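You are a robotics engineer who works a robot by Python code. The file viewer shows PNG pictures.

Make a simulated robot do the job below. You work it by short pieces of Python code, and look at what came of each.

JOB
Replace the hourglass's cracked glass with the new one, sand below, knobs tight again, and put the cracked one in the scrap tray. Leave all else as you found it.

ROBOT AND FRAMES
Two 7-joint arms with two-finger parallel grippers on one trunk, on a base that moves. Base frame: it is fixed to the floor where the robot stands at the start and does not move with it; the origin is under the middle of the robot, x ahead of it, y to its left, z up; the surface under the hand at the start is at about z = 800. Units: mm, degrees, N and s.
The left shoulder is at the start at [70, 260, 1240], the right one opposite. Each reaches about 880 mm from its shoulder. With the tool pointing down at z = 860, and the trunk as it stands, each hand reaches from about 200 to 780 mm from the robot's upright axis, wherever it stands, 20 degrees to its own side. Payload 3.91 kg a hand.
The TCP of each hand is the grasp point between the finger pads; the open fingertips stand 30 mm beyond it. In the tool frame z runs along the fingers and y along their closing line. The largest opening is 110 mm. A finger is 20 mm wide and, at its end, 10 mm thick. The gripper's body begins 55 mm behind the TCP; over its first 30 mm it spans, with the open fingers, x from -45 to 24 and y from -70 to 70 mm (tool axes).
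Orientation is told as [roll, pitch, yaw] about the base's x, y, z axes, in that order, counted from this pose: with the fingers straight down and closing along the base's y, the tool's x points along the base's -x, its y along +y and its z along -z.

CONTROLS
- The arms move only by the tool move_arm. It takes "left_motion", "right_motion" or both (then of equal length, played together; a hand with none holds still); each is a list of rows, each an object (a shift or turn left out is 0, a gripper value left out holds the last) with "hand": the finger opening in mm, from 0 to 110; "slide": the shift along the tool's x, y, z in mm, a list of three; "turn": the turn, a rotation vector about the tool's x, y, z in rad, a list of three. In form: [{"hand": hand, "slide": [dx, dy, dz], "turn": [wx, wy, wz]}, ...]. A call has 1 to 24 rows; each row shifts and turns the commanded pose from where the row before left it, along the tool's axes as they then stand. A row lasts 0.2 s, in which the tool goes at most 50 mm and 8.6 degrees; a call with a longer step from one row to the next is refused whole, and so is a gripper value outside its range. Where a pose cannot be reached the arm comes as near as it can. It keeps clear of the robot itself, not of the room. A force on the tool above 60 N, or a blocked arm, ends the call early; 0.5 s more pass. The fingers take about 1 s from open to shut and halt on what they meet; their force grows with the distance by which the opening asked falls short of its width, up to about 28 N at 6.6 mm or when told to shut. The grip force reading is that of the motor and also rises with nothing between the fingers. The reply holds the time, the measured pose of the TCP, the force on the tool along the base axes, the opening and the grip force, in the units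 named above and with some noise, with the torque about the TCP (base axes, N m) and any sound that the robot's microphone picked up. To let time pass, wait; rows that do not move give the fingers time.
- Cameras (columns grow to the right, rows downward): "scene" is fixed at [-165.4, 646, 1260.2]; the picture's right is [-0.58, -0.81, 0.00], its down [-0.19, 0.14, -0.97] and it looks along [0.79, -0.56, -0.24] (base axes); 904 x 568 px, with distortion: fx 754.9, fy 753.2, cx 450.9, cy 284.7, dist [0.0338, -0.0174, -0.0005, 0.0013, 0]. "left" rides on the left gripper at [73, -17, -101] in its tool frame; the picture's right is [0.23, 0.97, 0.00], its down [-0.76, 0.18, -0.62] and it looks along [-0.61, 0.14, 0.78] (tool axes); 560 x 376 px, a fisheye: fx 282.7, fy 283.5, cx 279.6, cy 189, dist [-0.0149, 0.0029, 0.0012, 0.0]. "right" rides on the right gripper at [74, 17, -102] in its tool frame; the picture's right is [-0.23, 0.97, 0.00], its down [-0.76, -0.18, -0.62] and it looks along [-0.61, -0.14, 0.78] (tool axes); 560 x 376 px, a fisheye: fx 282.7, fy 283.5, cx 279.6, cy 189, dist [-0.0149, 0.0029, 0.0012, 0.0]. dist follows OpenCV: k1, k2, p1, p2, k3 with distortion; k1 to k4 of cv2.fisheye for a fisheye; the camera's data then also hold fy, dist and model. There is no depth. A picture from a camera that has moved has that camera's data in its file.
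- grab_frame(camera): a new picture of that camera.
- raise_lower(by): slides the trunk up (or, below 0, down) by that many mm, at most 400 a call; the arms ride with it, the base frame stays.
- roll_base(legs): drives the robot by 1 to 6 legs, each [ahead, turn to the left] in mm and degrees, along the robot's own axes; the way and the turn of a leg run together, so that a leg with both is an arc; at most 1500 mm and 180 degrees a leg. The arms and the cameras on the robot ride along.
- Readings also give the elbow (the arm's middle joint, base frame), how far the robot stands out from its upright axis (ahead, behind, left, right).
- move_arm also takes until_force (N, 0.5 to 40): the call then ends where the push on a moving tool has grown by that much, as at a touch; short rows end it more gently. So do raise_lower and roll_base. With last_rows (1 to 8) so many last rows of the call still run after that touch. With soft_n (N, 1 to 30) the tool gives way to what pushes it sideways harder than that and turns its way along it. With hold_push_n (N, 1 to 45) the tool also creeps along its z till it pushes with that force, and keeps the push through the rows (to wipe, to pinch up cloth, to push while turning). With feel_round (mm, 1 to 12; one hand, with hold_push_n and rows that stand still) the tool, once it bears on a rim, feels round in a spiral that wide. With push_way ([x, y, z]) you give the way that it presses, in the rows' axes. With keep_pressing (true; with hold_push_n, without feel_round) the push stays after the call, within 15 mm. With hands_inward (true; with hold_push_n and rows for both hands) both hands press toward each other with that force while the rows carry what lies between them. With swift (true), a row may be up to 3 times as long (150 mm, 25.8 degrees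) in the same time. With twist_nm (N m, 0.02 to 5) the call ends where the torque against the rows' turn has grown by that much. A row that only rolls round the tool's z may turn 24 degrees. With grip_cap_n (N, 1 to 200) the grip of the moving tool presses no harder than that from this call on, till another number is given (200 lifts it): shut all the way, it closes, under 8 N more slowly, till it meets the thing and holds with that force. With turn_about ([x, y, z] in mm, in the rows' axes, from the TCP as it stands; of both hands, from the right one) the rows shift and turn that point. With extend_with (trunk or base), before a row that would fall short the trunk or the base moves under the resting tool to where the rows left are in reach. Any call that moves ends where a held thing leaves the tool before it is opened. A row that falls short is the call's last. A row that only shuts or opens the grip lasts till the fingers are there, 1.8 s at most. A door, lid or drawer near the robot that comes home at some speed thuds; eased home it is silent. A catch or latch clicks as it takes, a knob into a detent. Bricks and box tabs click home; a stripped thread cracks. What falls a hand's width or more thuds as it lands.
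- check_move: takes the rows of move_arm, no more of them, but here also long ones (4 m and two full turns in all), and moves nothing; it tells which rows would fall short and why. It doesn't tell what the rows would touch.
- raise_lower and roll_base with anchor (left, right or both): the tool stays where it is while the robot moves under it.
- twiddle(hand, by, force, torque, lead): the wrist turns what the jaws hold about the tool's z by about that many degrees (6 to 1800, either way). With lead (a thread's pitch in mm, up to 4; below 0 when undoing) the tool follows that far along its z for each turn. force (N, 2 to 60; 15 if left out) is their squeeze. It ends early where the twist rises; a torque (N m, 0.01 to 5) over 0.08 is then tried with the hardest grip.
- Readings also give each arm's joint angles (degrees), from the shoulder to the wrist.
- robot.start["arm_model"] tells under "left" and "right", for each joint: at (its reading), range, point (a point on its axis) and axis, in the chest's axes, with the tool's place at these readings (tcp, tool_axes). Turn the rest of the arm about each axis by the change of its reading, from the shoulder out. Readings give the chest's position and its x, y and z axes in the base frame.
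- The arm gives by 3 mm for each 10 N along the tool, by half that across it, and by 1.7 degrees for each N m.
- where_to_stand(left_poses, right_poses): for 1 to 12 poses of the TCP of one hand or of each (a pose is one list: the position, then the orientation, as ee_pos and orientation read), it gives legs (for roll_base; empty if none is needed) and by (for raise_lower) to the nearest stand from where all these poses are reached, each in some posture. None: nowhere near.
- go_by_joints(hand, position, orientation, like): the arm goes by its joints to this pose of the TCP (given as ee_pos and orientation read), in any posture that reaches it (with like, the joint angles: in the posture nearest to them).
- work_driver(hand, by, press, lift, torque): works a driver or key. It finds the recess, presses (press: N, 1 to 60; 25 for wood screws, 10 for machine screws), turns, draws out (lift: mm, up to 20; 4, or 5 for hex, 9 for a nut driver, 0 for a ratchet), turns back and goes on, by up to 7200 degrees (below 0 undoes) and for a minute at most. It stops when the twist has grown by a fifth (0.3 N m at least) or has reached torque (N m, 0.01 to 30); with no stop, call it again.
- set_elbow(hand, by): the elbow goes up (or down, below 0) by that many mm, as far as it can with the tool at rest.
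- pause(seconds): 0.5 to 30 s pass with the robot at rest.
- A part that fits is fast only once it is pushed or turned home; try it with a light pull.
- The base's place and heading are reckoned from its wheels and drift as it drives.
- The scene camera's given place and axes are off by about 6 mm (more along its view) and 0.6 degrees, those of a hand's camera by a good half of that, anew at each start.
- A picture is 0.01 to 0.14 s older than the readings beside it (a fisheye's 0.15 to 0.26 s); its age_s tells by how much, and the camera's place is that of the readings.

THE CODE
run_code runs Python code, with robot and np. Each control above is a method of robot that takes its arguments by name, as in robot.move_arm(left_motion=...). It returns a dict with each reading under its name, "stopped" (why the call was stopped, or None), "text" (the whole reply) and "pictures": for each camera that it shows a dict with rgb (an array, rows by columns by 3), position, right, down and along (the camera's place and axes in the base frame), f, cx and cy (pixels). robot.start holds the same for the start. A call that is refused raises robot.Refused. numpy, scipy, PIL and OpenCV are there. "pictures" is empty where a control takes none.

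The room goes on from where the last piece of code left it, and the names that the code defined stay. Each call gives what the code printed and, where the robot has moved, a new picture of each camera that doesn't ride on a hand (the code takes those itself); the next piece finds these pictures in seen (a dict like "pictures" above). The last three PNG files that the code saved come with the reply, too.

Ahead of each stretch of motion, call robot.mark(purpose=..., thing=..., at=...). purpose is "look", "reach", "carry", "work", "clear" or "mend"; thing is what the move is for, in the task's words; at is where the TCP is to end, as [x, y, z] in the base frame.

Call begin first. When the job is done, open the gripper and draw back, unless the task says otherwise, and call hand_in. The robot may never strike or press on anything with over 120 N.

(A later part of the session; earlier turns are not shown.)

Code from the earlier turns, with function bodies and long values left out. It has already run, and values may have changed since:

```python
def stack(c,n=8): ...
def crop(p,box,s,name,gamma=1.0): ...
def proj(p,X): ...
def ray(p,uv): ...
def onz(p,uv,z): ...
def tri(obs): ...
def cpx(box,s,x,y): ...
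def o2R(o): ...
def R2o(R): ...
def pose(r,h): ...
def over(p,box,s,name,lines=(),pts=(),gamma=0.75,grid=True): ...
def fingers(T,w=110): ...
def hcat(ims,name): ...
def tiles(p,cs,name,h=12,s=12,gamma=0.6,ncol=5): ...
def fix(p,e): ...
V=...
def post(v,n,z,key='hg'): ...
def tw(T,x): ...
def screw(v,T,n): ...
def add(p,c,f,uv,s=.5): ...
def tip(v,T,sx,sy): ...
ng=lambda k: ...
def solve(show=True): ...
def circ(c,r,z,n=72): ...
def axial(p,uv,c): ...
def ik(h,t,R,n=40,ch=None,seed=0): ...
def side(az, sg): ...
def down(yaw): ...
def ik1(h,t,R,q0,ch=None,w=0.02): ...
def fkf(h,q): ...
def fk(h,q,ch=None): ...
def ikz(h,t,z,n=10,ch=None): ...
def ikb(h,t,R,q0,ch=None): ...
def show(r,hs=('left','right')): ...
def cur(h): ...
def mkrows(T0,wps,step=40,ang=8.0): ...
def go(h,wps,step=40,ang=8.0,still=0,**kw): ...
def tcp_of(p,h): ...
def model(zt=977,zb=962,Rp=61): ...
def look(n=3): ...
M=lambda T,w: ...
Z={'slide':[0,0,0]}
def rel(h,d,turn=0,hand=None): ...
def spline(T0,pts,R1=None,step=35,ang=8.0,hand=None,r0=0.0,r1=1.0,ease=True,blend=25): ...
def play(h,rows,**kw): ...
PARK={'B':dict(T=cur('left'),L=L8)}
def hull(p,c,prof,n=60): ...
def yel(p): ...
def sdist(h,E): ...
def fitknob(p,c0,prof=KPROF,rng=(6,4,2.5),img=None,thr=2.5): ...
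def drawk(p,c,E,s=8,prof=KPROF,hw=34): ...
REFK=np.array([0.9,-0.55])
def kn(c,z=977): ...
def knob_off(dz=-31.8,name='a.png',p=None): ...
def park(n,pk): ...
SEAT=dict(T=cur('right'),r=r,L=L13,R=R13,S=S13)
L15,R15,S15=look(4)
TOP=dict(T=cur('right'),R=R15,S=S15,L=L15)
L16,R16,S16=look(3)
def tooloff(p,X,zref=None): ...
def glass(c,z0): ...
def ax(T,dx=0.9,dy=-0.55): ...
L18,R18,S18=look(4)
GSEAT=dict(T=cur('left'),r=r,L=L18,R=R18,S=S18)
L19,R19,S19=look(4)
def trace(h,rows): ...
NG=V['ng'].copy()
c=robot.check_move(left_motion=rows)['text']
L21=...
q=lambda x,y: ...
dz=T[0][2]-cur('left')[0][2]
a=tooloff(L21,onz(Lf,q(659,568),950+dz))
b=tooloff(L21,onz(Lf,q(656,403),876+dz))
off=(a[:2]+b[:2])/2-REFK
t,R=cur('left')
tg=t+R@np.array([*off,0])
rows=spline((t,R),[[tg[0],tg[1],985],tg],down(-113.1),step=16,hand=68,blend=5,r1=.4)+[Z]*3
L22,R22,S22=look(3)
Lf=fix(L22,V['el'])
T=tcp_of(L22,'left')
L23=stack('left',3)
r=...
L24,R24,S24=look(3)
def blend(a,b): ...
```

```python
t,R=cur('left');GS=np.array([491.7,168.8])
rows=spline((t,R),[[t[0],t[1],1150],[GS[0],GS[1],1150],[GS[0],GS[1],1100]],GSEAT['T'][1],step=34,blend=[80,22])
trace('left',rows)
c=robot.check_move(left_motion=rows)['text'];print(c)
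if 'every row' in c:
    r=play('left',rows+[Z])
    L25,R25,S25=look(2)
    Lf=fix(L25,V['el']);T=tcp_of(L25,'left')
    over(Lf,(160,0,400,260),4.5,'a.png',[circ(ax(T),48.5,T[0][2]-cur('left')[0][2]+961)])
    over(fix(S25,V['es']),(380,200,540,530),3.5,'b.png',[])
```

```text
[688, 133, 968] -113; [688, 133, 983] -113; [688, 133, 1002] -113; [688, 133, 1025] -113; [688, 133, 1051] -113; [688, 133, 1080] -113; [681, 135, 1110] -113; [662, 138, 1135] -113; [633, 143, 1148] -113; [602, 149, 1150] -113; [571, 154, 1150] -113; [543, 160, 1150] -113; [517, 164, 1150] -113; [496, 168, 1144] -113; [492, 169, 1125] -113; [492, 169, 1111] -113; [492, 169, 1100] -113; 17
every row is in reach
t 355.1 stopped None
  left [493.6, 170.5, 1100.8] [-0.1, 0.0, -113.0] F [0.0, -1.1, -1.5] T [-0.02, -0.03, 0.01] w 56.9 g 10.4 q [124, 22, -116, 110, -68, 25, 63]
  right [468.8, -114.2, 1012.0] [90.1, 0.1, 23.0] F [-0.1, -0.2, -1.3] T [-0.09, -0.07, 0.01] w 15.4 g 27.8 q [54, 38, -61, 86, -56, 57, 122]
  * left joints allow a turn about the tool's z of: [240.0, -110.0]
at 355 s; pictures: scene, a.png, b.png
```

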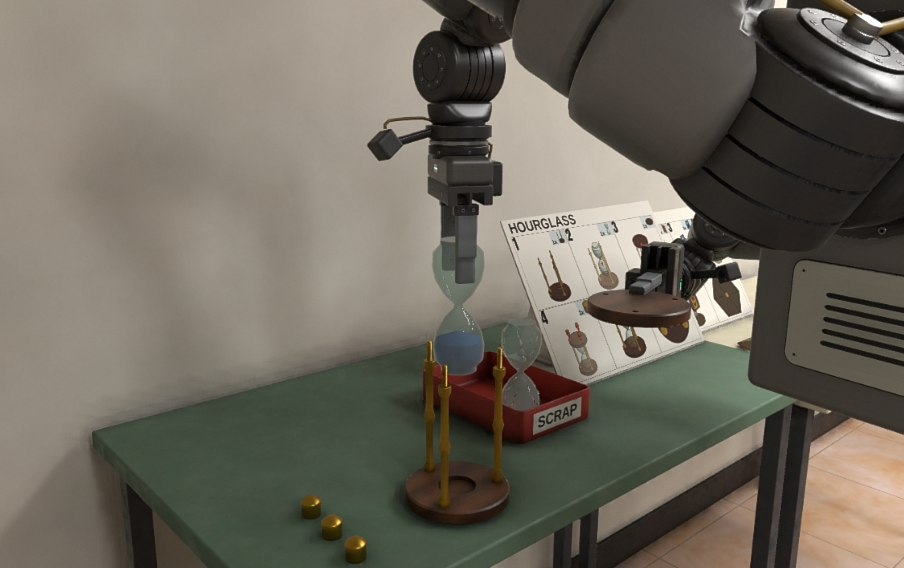

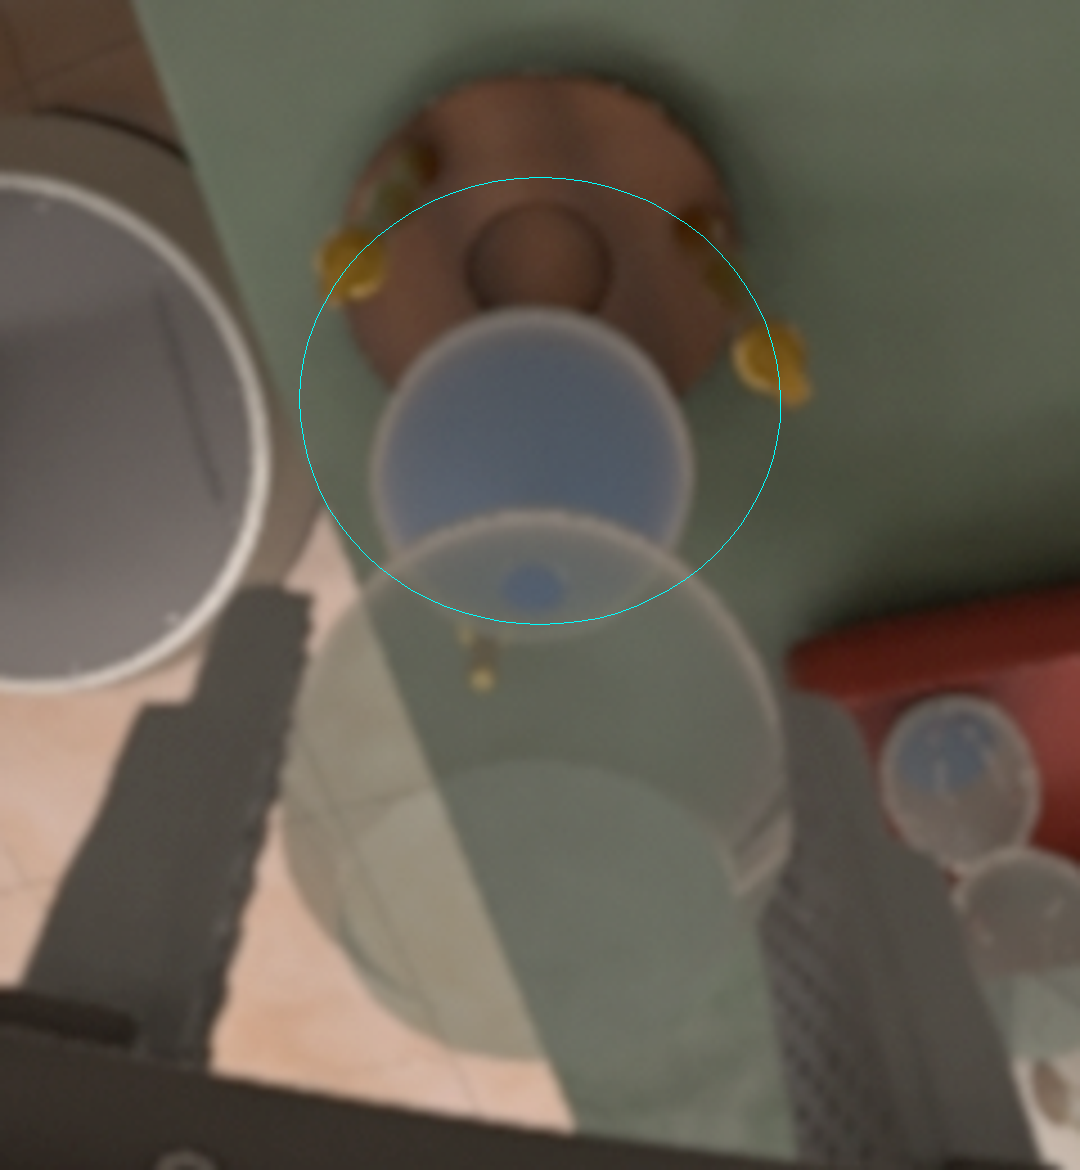

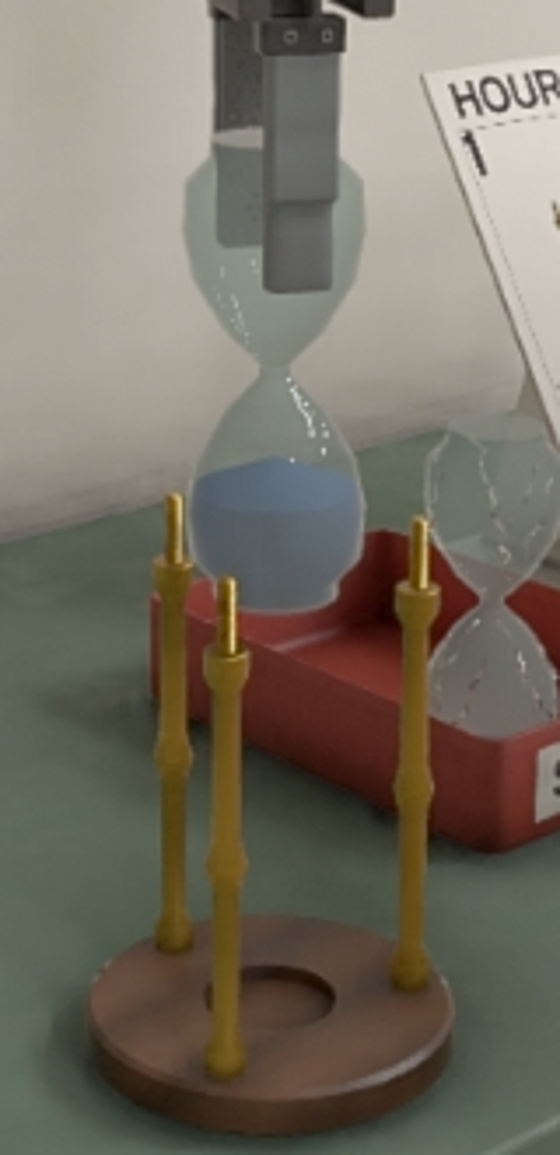

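```python
t,R=cur('left')
rows=spline((t,R),[[t[0]-1.2,t[1]-1.4,964.5]],None,step=24)+[Z]*3
r=play('left',rows)
L26,R26,S26=look(3)
hcat([over(L26,(160,10,420,260),3.5,None),over(blend(L26,L19),(160,10,420,260),3.5,None)],'a.png')
hcat([over(S26,(400,320,520,530),5.5,None),over(blend(S26,S19),(400,320,520,530),5.5,None)],'b.png')
hcat([over(R26,(145,120,250,220),7,None),over(blend(R26,R19),(145,120,250,220),7,None)],'c.png')
```

```text
t 357.4 stopped None
  left [490.7, 169.1, 964.9] [-0.1, 0.0, -113.0] F [-0.7, 0.8, -2.2] T [0.01, -0.02, -0.01] w 56.9 g 10.1 q [108, 21, -121, 109, -61, 8, 63]
  right [468.7, -114.3, 1012.0] [90.1, 0.1, 23.0] F [0.6, -0.9, -0.8] T [-0.09, -0.05, 0.03] w 15.4 g 28.2 q [54, 38, -61, 86, -56, 57, 122]
  * left joints allow a turn about the tool's z of: [240.0, -110.0]
at 357 s; pictures: scene, a.png, b.png, c.png
```

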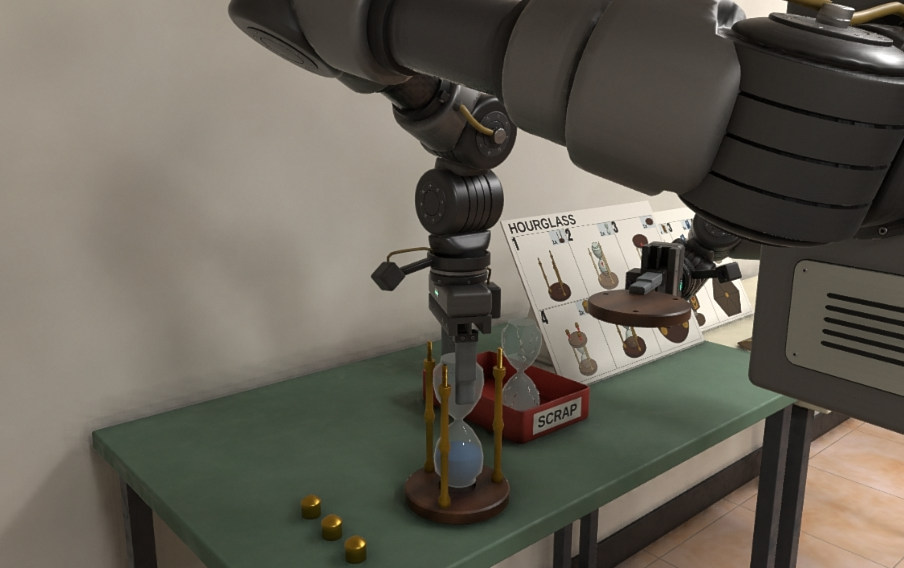

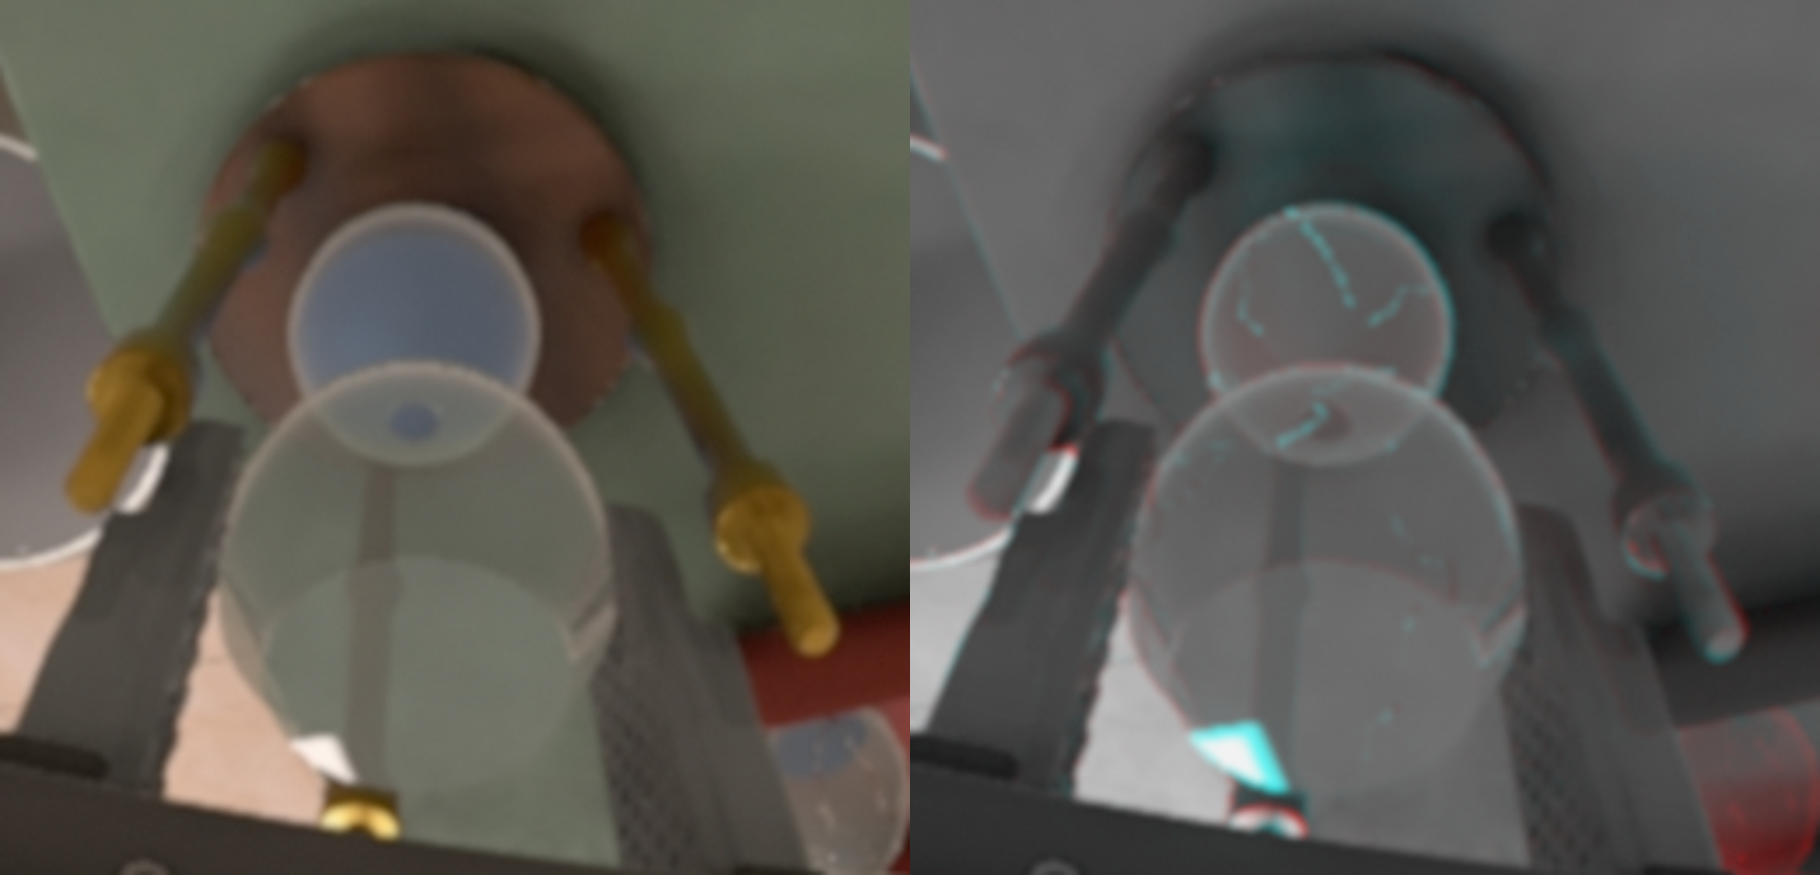

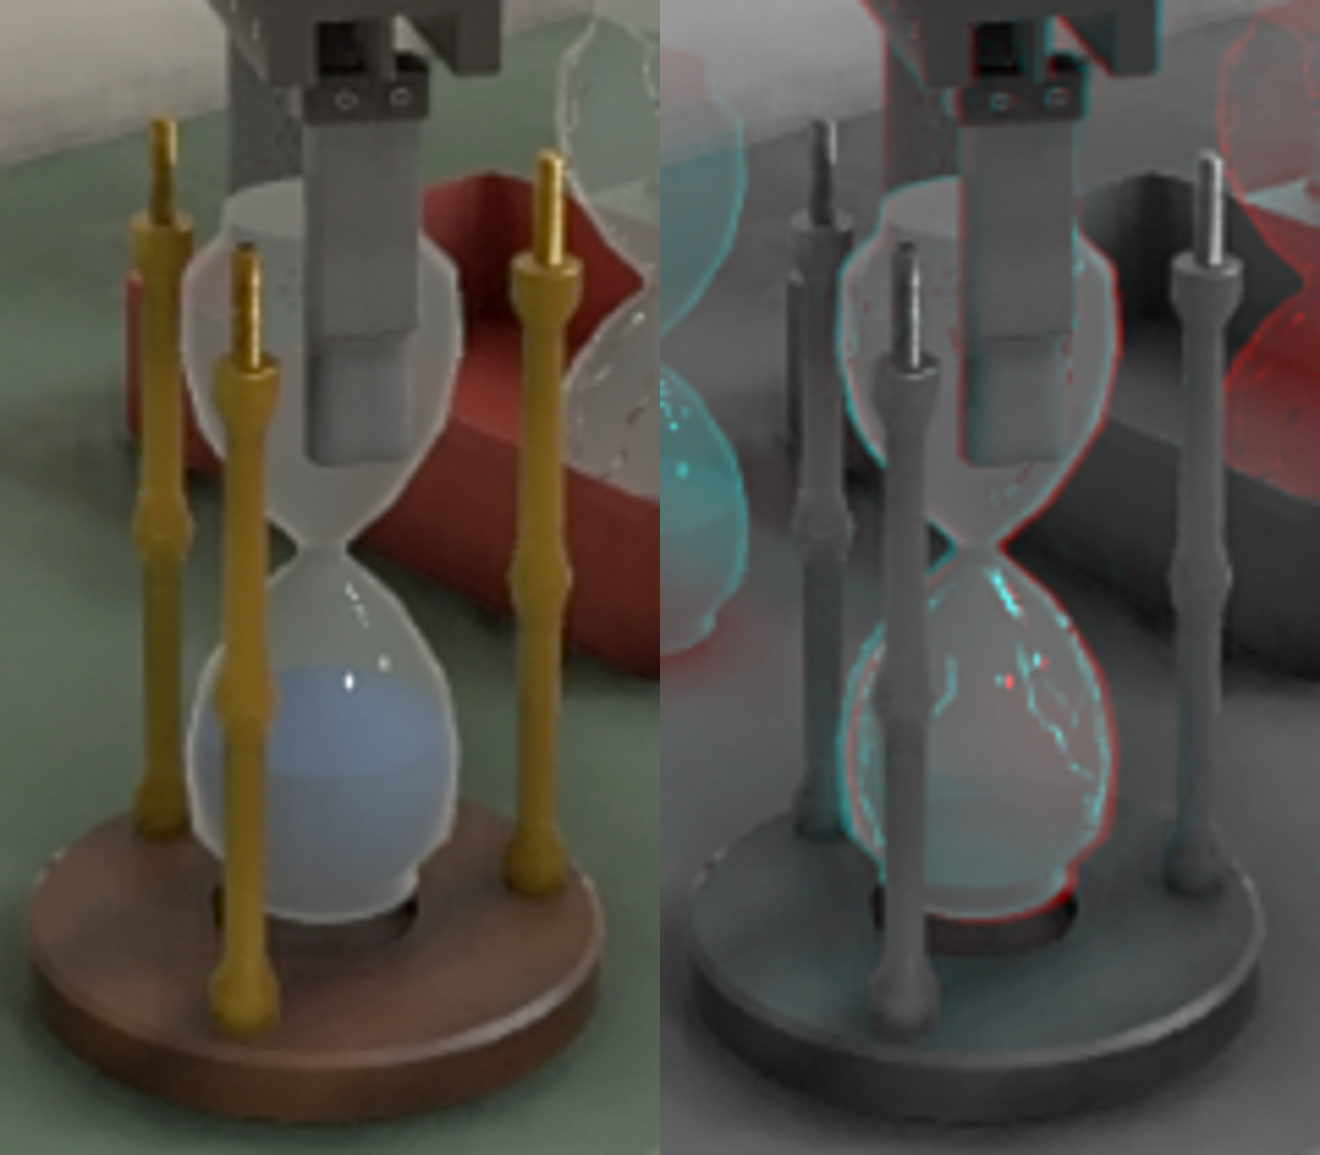

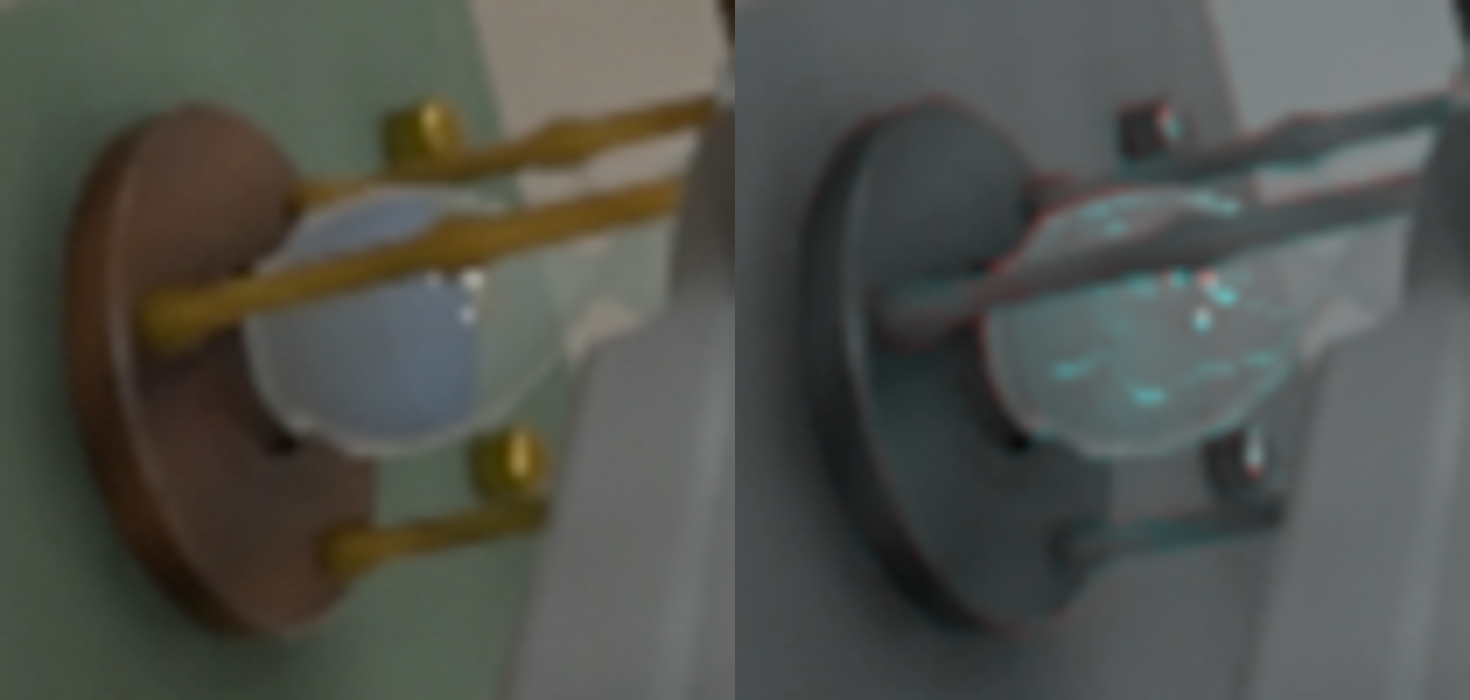

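```python
r=show(robot.move_arm(left_motion=[rel('left',[1.25,0.65,-3.]),{'slide':[0,0,2.]}]+[{'slide':[0,0,1.5]}]*9,until_force=3.0),['left'])
L27,R27,S27=look(3)
hcat([over(L27,(160,10,420,260),3.5,None),over(blend(L27,L18),(160,10,420,260),3.5,None)],'a.png')
hcat([over(S27,(400,320,520,530),5.5,None),over(blend(S27,S18),(400,320,520,530),5.5,None)],'b.png')
```

```text
t 359.7 stopped stopped in row 9 (left hand): the force on the tool changed by as much as was asked; the commanded pose now lies on the row's line, as far along as the tool got
  left [492.7, 169.0, 951.5] [-0.2, 0.0, -113.0] F [0.0, -1.0, -1.8] T [-0.03, 0.01, 0.02] w 56.9 g 10.5 q [106, 20, -122, 108, -61, 7, 62]
  * left joints allow a turn about the tool's z of: [240.0, -110.0]
  * stopped in row 9 (left hand): the force on the tool changed by as much as was asked; the commanded pose now lies on the row's line, as far along as the tool got
at 360 s; pictures: scene, a.png, b.png
```

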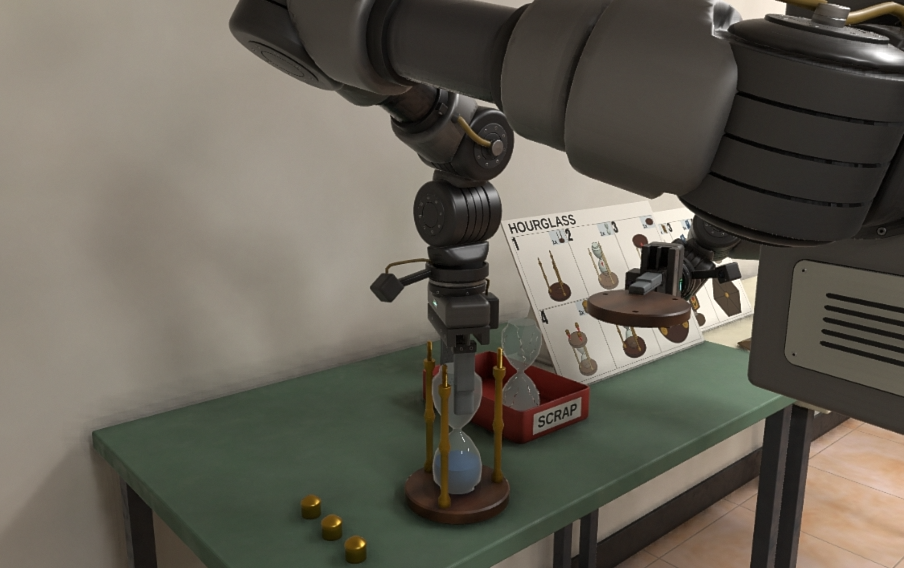

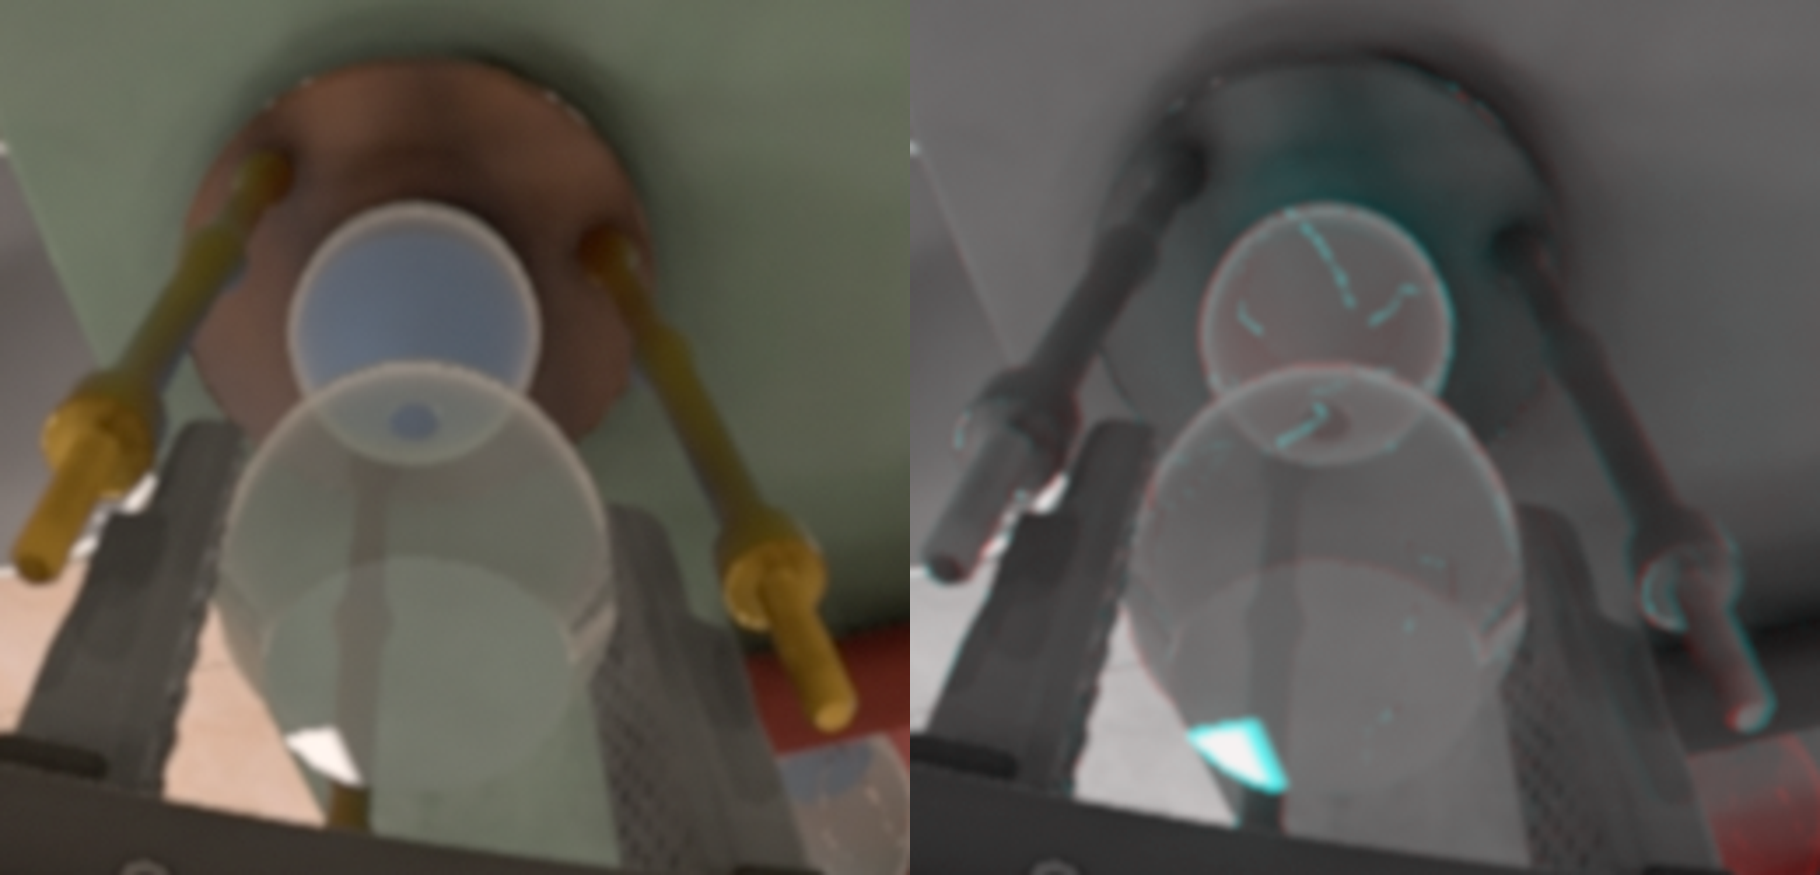

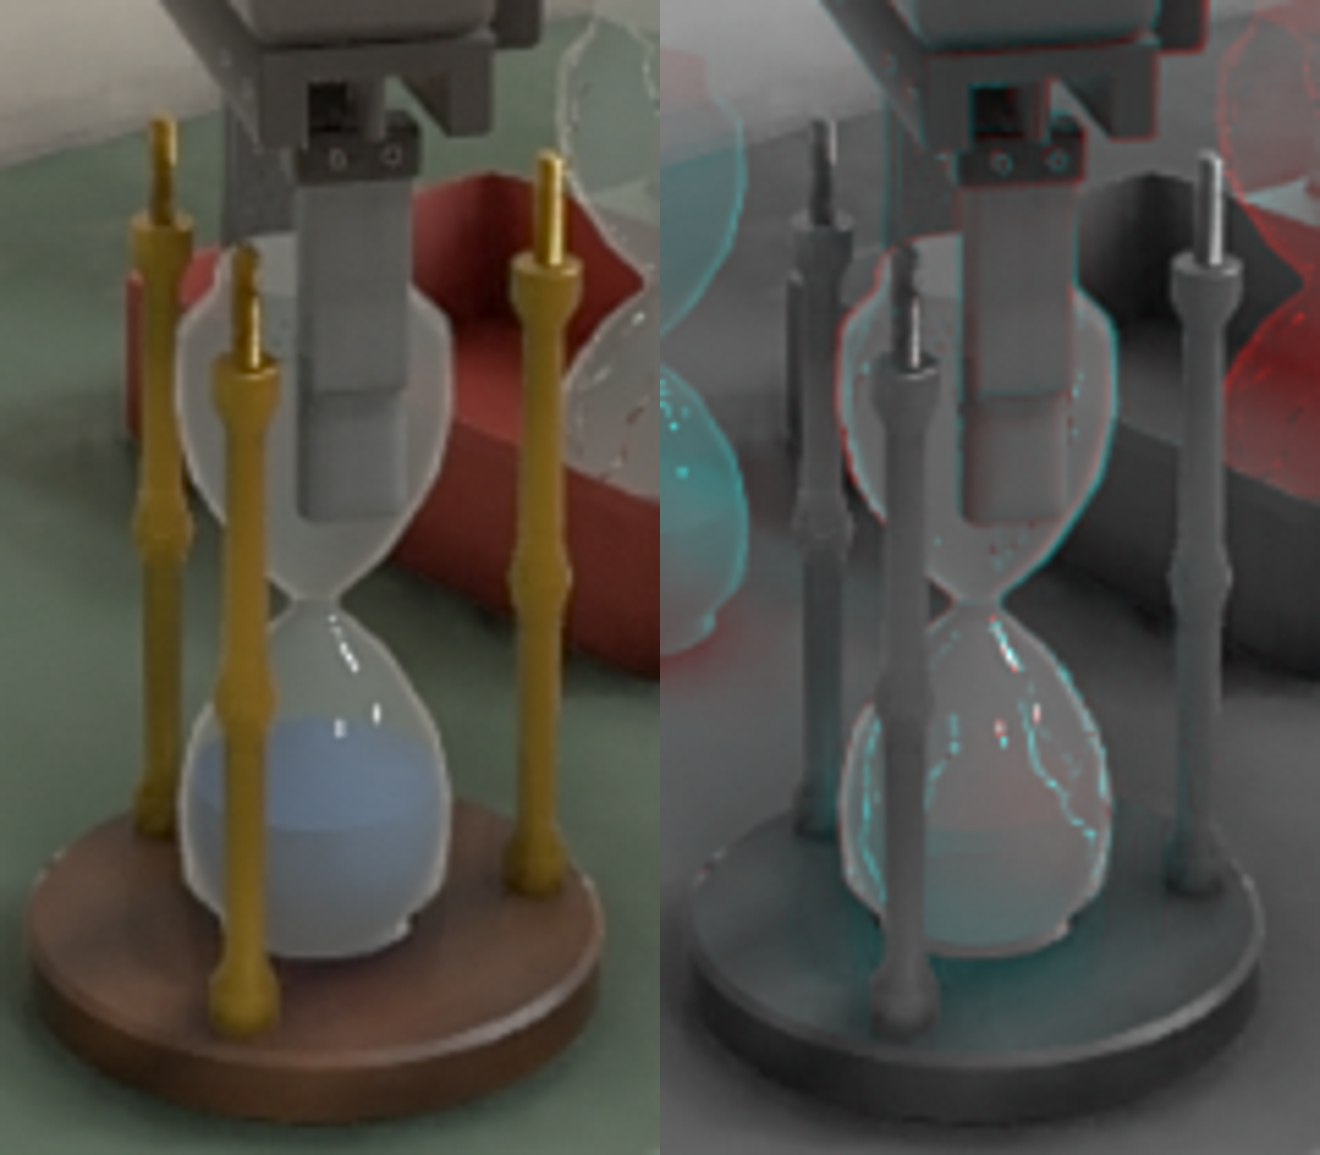

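```python
t,R=cur('left')
robot.mark(purpose='clear',thing='new glass',at=[t[0],t[1],1045])
r=show(robot.move_arm(left_motion=[{'hand':60},{'hand':67}]),['left'])
t,R=cur('left')
r=play('left',spline((t,R),[[t[0],t[1],1032]],None,step=24))
S28=stack('scene',3);L28=stack('left',2)
hcat([over(S28,(400,320,520,530),5.5,None),over(blend(S28,S16),(400,320,520,530),5.5,None)],'b.png')
over(blend(L28,L16),(140,0,420,260),3.5,'a.png')
```

```text
t 360.5 stopped None
  left [492.2, 168.6, 950.0] [-0.1, 0.0, -113.0] F [-0.2, -0.5, -0.2] T [-0.01, -0.01, 0.01] w 66.7 g 0.0 q [106, 20, -122, 108, -61, 7, 62]
  * left joints allow a turn about the tool's z of: [240.0, -110.0]
t 361.9 stopped None
  left [491.9, 168.0, 1033.5] [-0.1, 0.0, -113.0] F [1.4, 0.7, -0.3] T [-0.06, 0.02, -0.03] w 66.7 g 0.1 q [115, 22, -117, 111, -66, 16, 64]
  right [468.5, -114.3, 1012.1] [90.1, 0.1, 23.0] F [-0.3, -0.6, -1.5] T [-0.06, -0.04, -0.01] w 15.4 g 28.3 q [54, 38, -61, 86, -56, 57, 122]
  * left joints allow a turn about the tool's z of: [240.0, -110.0]
at 362 s; pictures: scene, b.png, a.png
```

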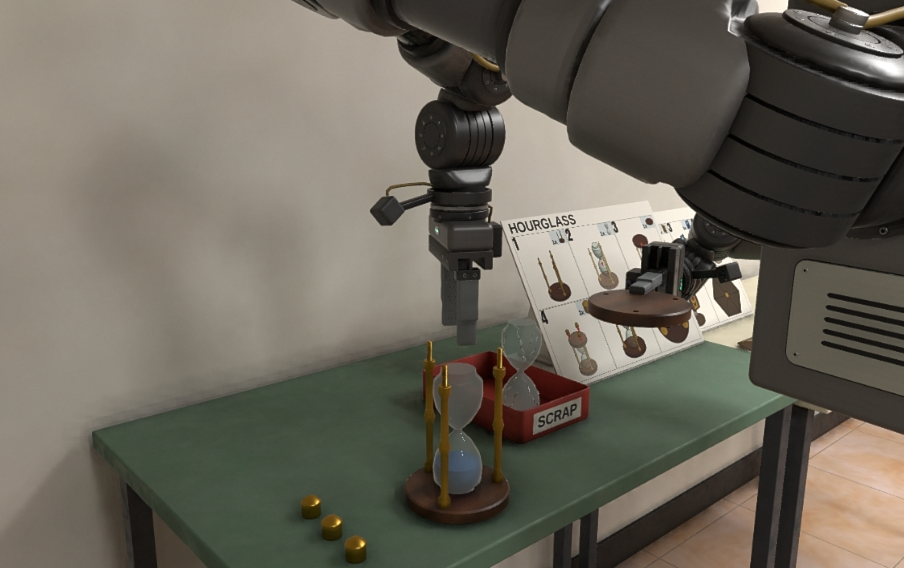

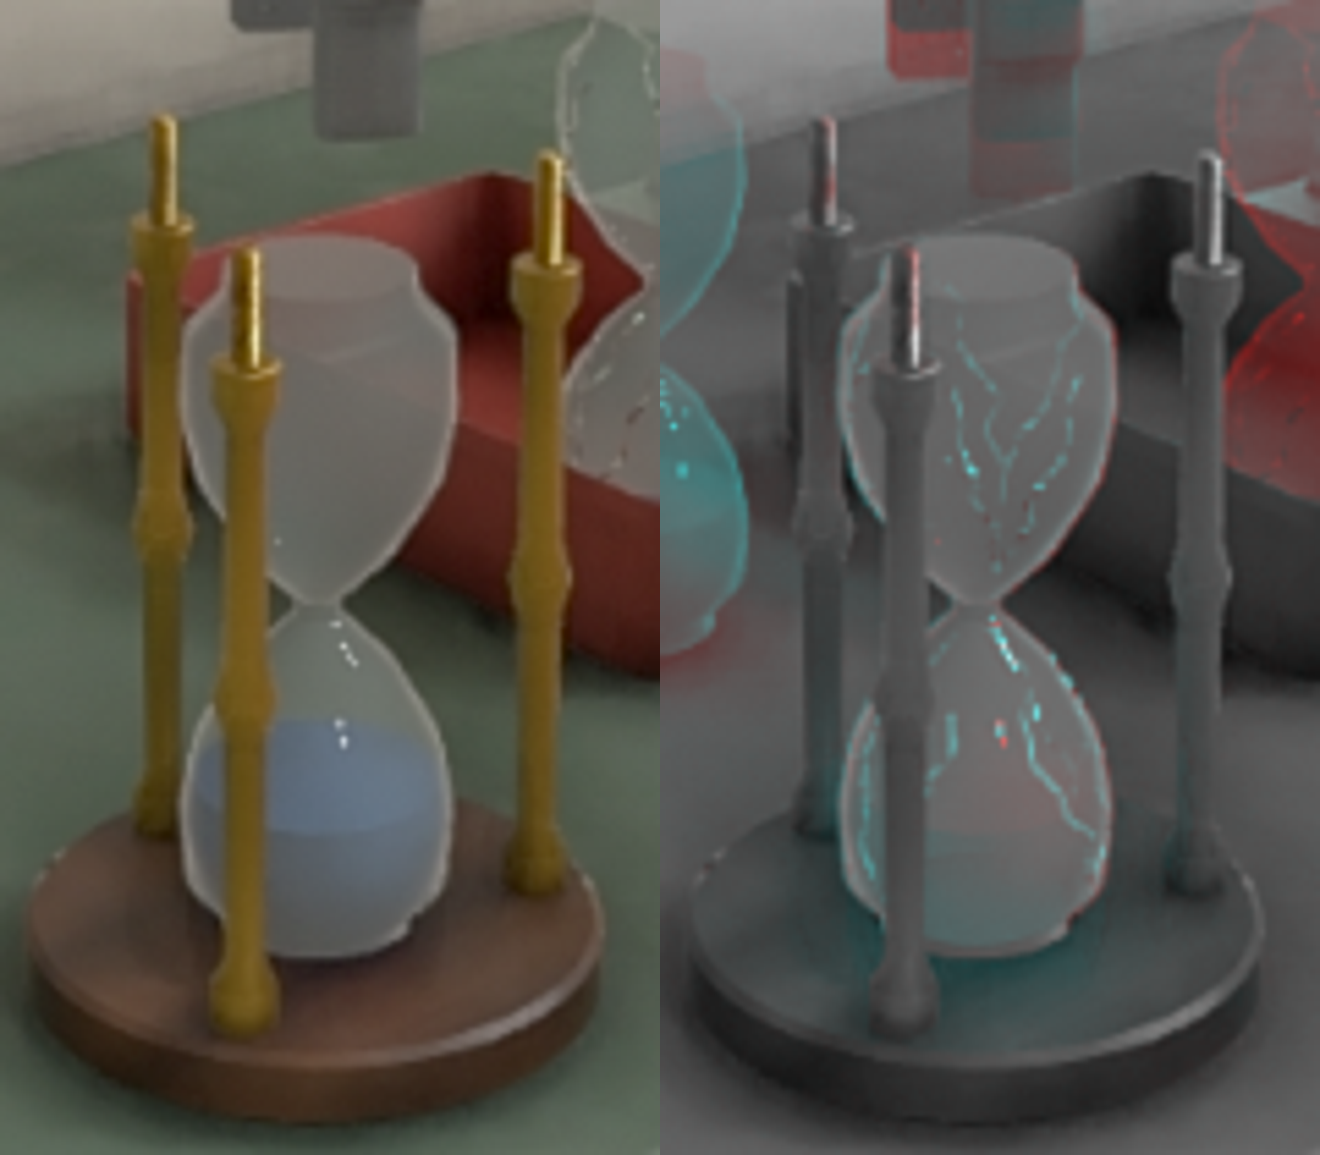

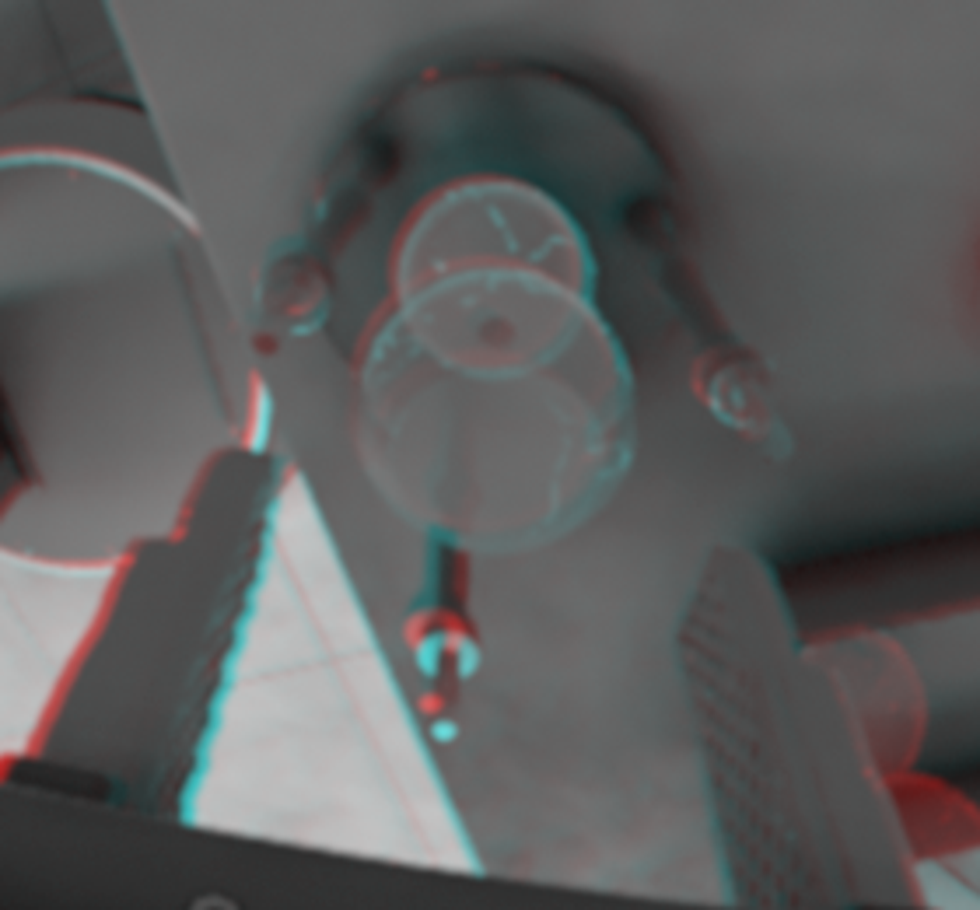

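```python
t,R=cur('left');pc=PARK['C']['T'][0]
robot.mark(purpose='reach',thing='knob',at=pc.tolist())
rows=spline((t,R),[[pc[0],pc[1],1040],[pc[0],pc[1],868]],down(-90),step=42,r0=.1,r1=.6,blend=45,hand=lambda u:67 if u<.15 else 34)
r=play('left',rows)
t,R=cur('right');tp=TOP['T'][0];Rp=TOP['T'][1]
robot.mark(purpose='carry',thing="hourglass's top plate",at=SEAT['T'][0].tolist())
rows=spline((t,R),[[tp[0]-2,tp[1]-8,1012],[tp[0],tp[1],1008]],Rp,step=35,blend=6)
rows+=[{'slide':(Rp.T@np.array([0,0,-v])).tolist()} for v in(5,4,2)]+[Z]*3
r=play('right',rows)
L29,R29,S29=look(3)
over(blend(R29,R15),(20,0,400,260),3.5,'a.png')
hcat([over(S29,(390,300,530,430),6,None),over(blend(S29,S15),(390,300,530,430),6,None)],'b.png')
print(TOP['T'][0],R2o(Rp))
```

```text
t 364.5 stopped None
  left [455.3, 324.8, 868.7] [0.0, 0.1, -90.1] F [0.6, -0.9, 0.4] T [-0.02, 0.01, -0.01] w 33.8 g 0.0 q [96, 44, -124, 111, -61, -7, 65]
  right [468.6, -114.2, 1012.1] [90.1, 0.1, 23.0] F [0.0, -0.3, -1.0] T [-0.08, -0.02, -0.02] w 15.4 g 28.0 q [54, 38, -61, 86, -56, 57, 122]
  * left joints allow a turn about the tool's z of: [240.0, -110.0]
t 367.8 stopped None
  left [455.7, 325.3, 868.5] [0.0, 0.0, -90.1] F [0.1, 0.4, 0.5] T [0.01, 0.01, 0.0] w 33.8 g 0.0 q [96, 44, -124, 111, -61, -7, 65]
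  right [528.5, 117.7, 995.9] [89.5, -0.1, 23.2] F [0.0, -0.4, -1.0] T [-0.05, 0.0, -0.02] w 15.4 g 28.2 q [63, 4, -71, 54, -51, 53, 120]
  * right joints allow a turn about the tool's z of: [80.0, -360.0]
[527.6 118.1 996. ] [89.7 -0.1 23.1]
at 368 s; pictures: scene, a.png, b.png
```

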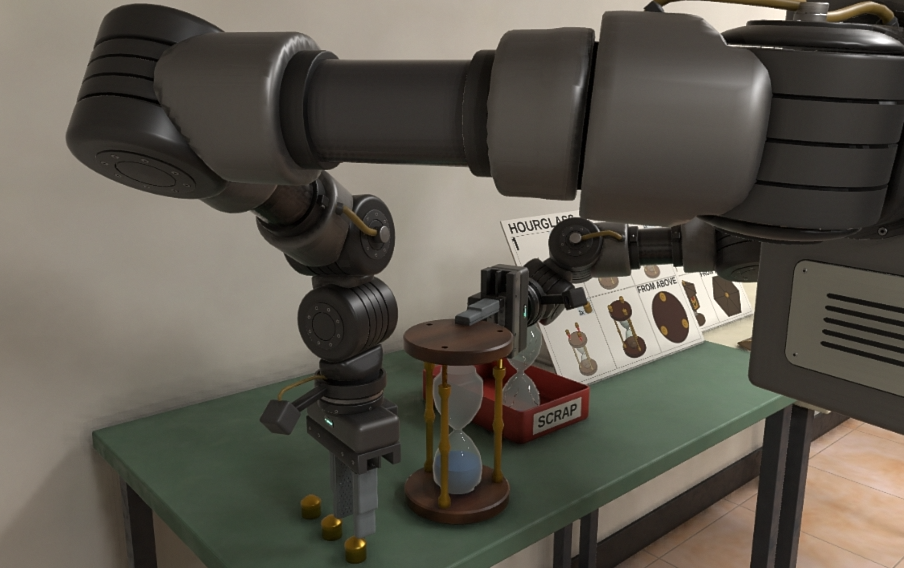

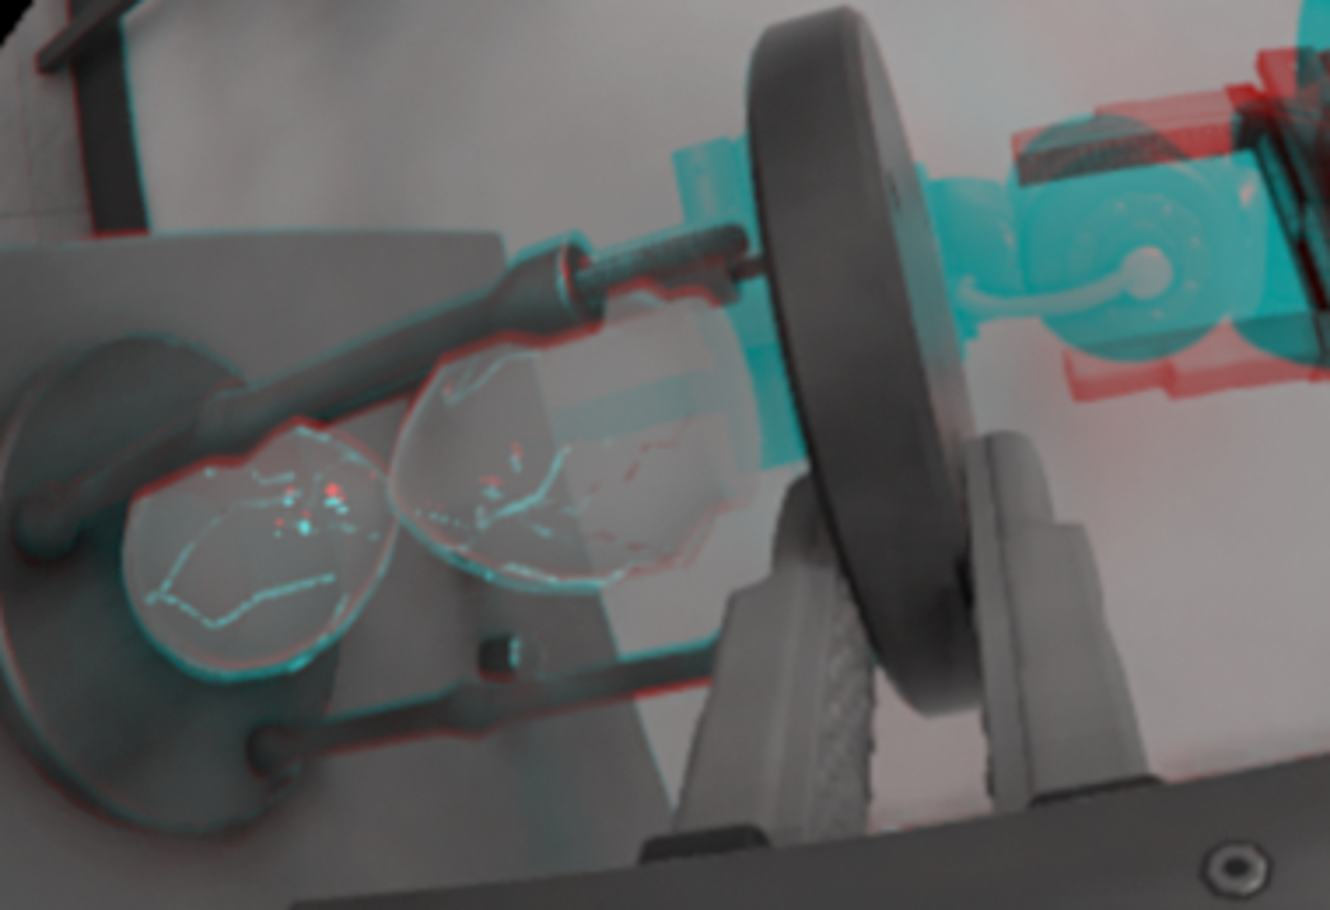

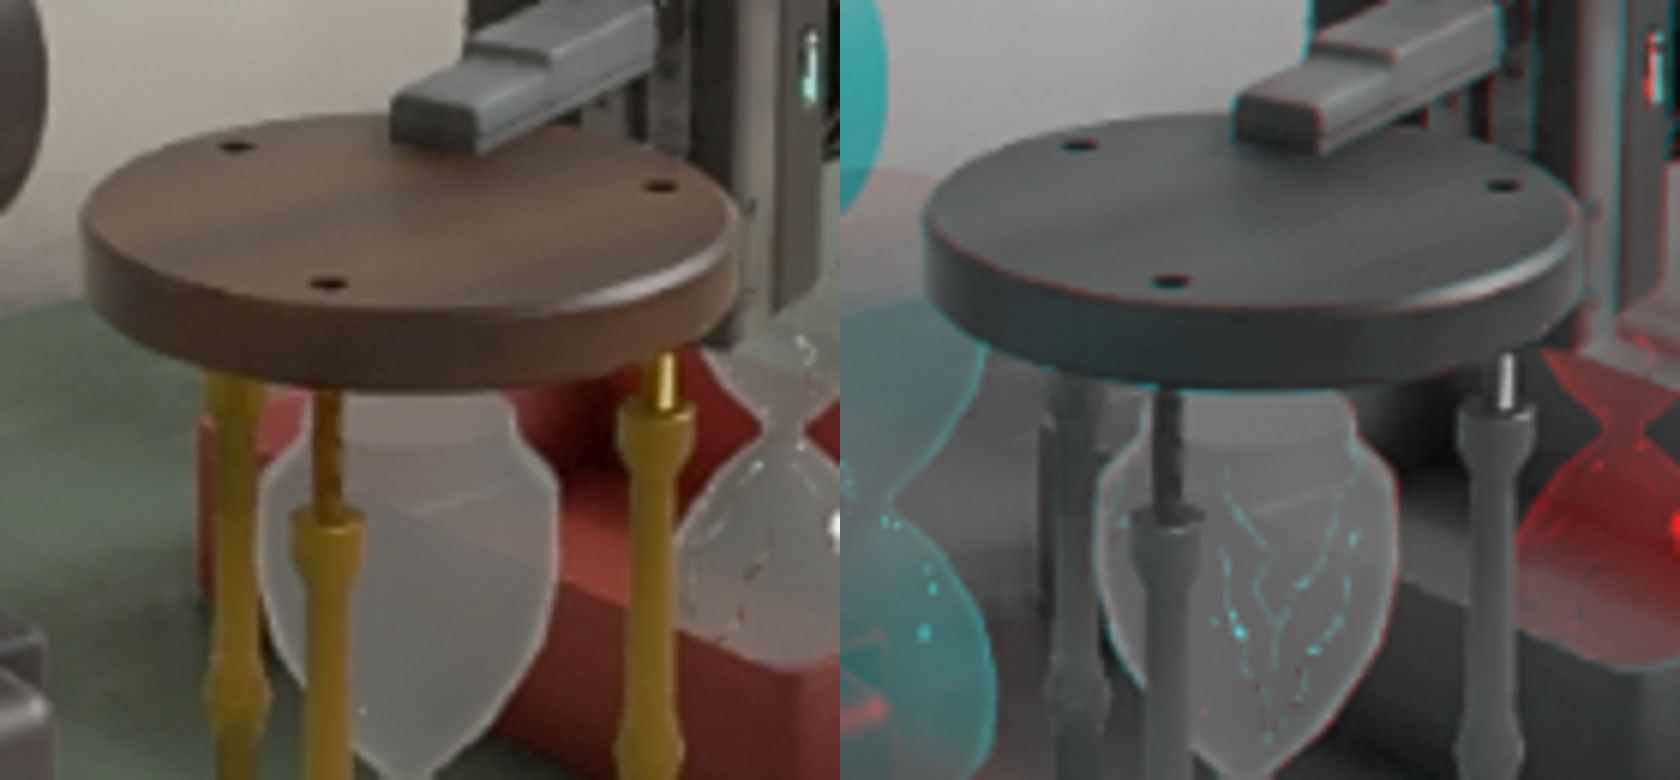

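```python
hcat([over(S29,(480,230,640,430),5,None,gamma=.55),over(blend(S29,S28),(480,230,640,430),5,None,gamma=.55)],'a.png')
crop(R29,(0,0,560,376),2.5,'b.png',.6)
crop(L29,(0,0,560,376),2.5,'c.png',.6)
print(fk('right',r['right_joint angles'],np.array(r['chest position']))[2])
```

```text
[[  70.3 -187.1 1242.1]
 [  70.3 -259.5 1242.1]
 [ 171.5 -267.8 1191.2]
 [ 414.  -258.  1080.8]
 [ 594.2 -111.1 1052.7]
 [ 604.1  -56.3  998.7]
 [ 582.2   -5.8  998.2]]
at 368 s; pictures: a.png, b.png, c.png
```

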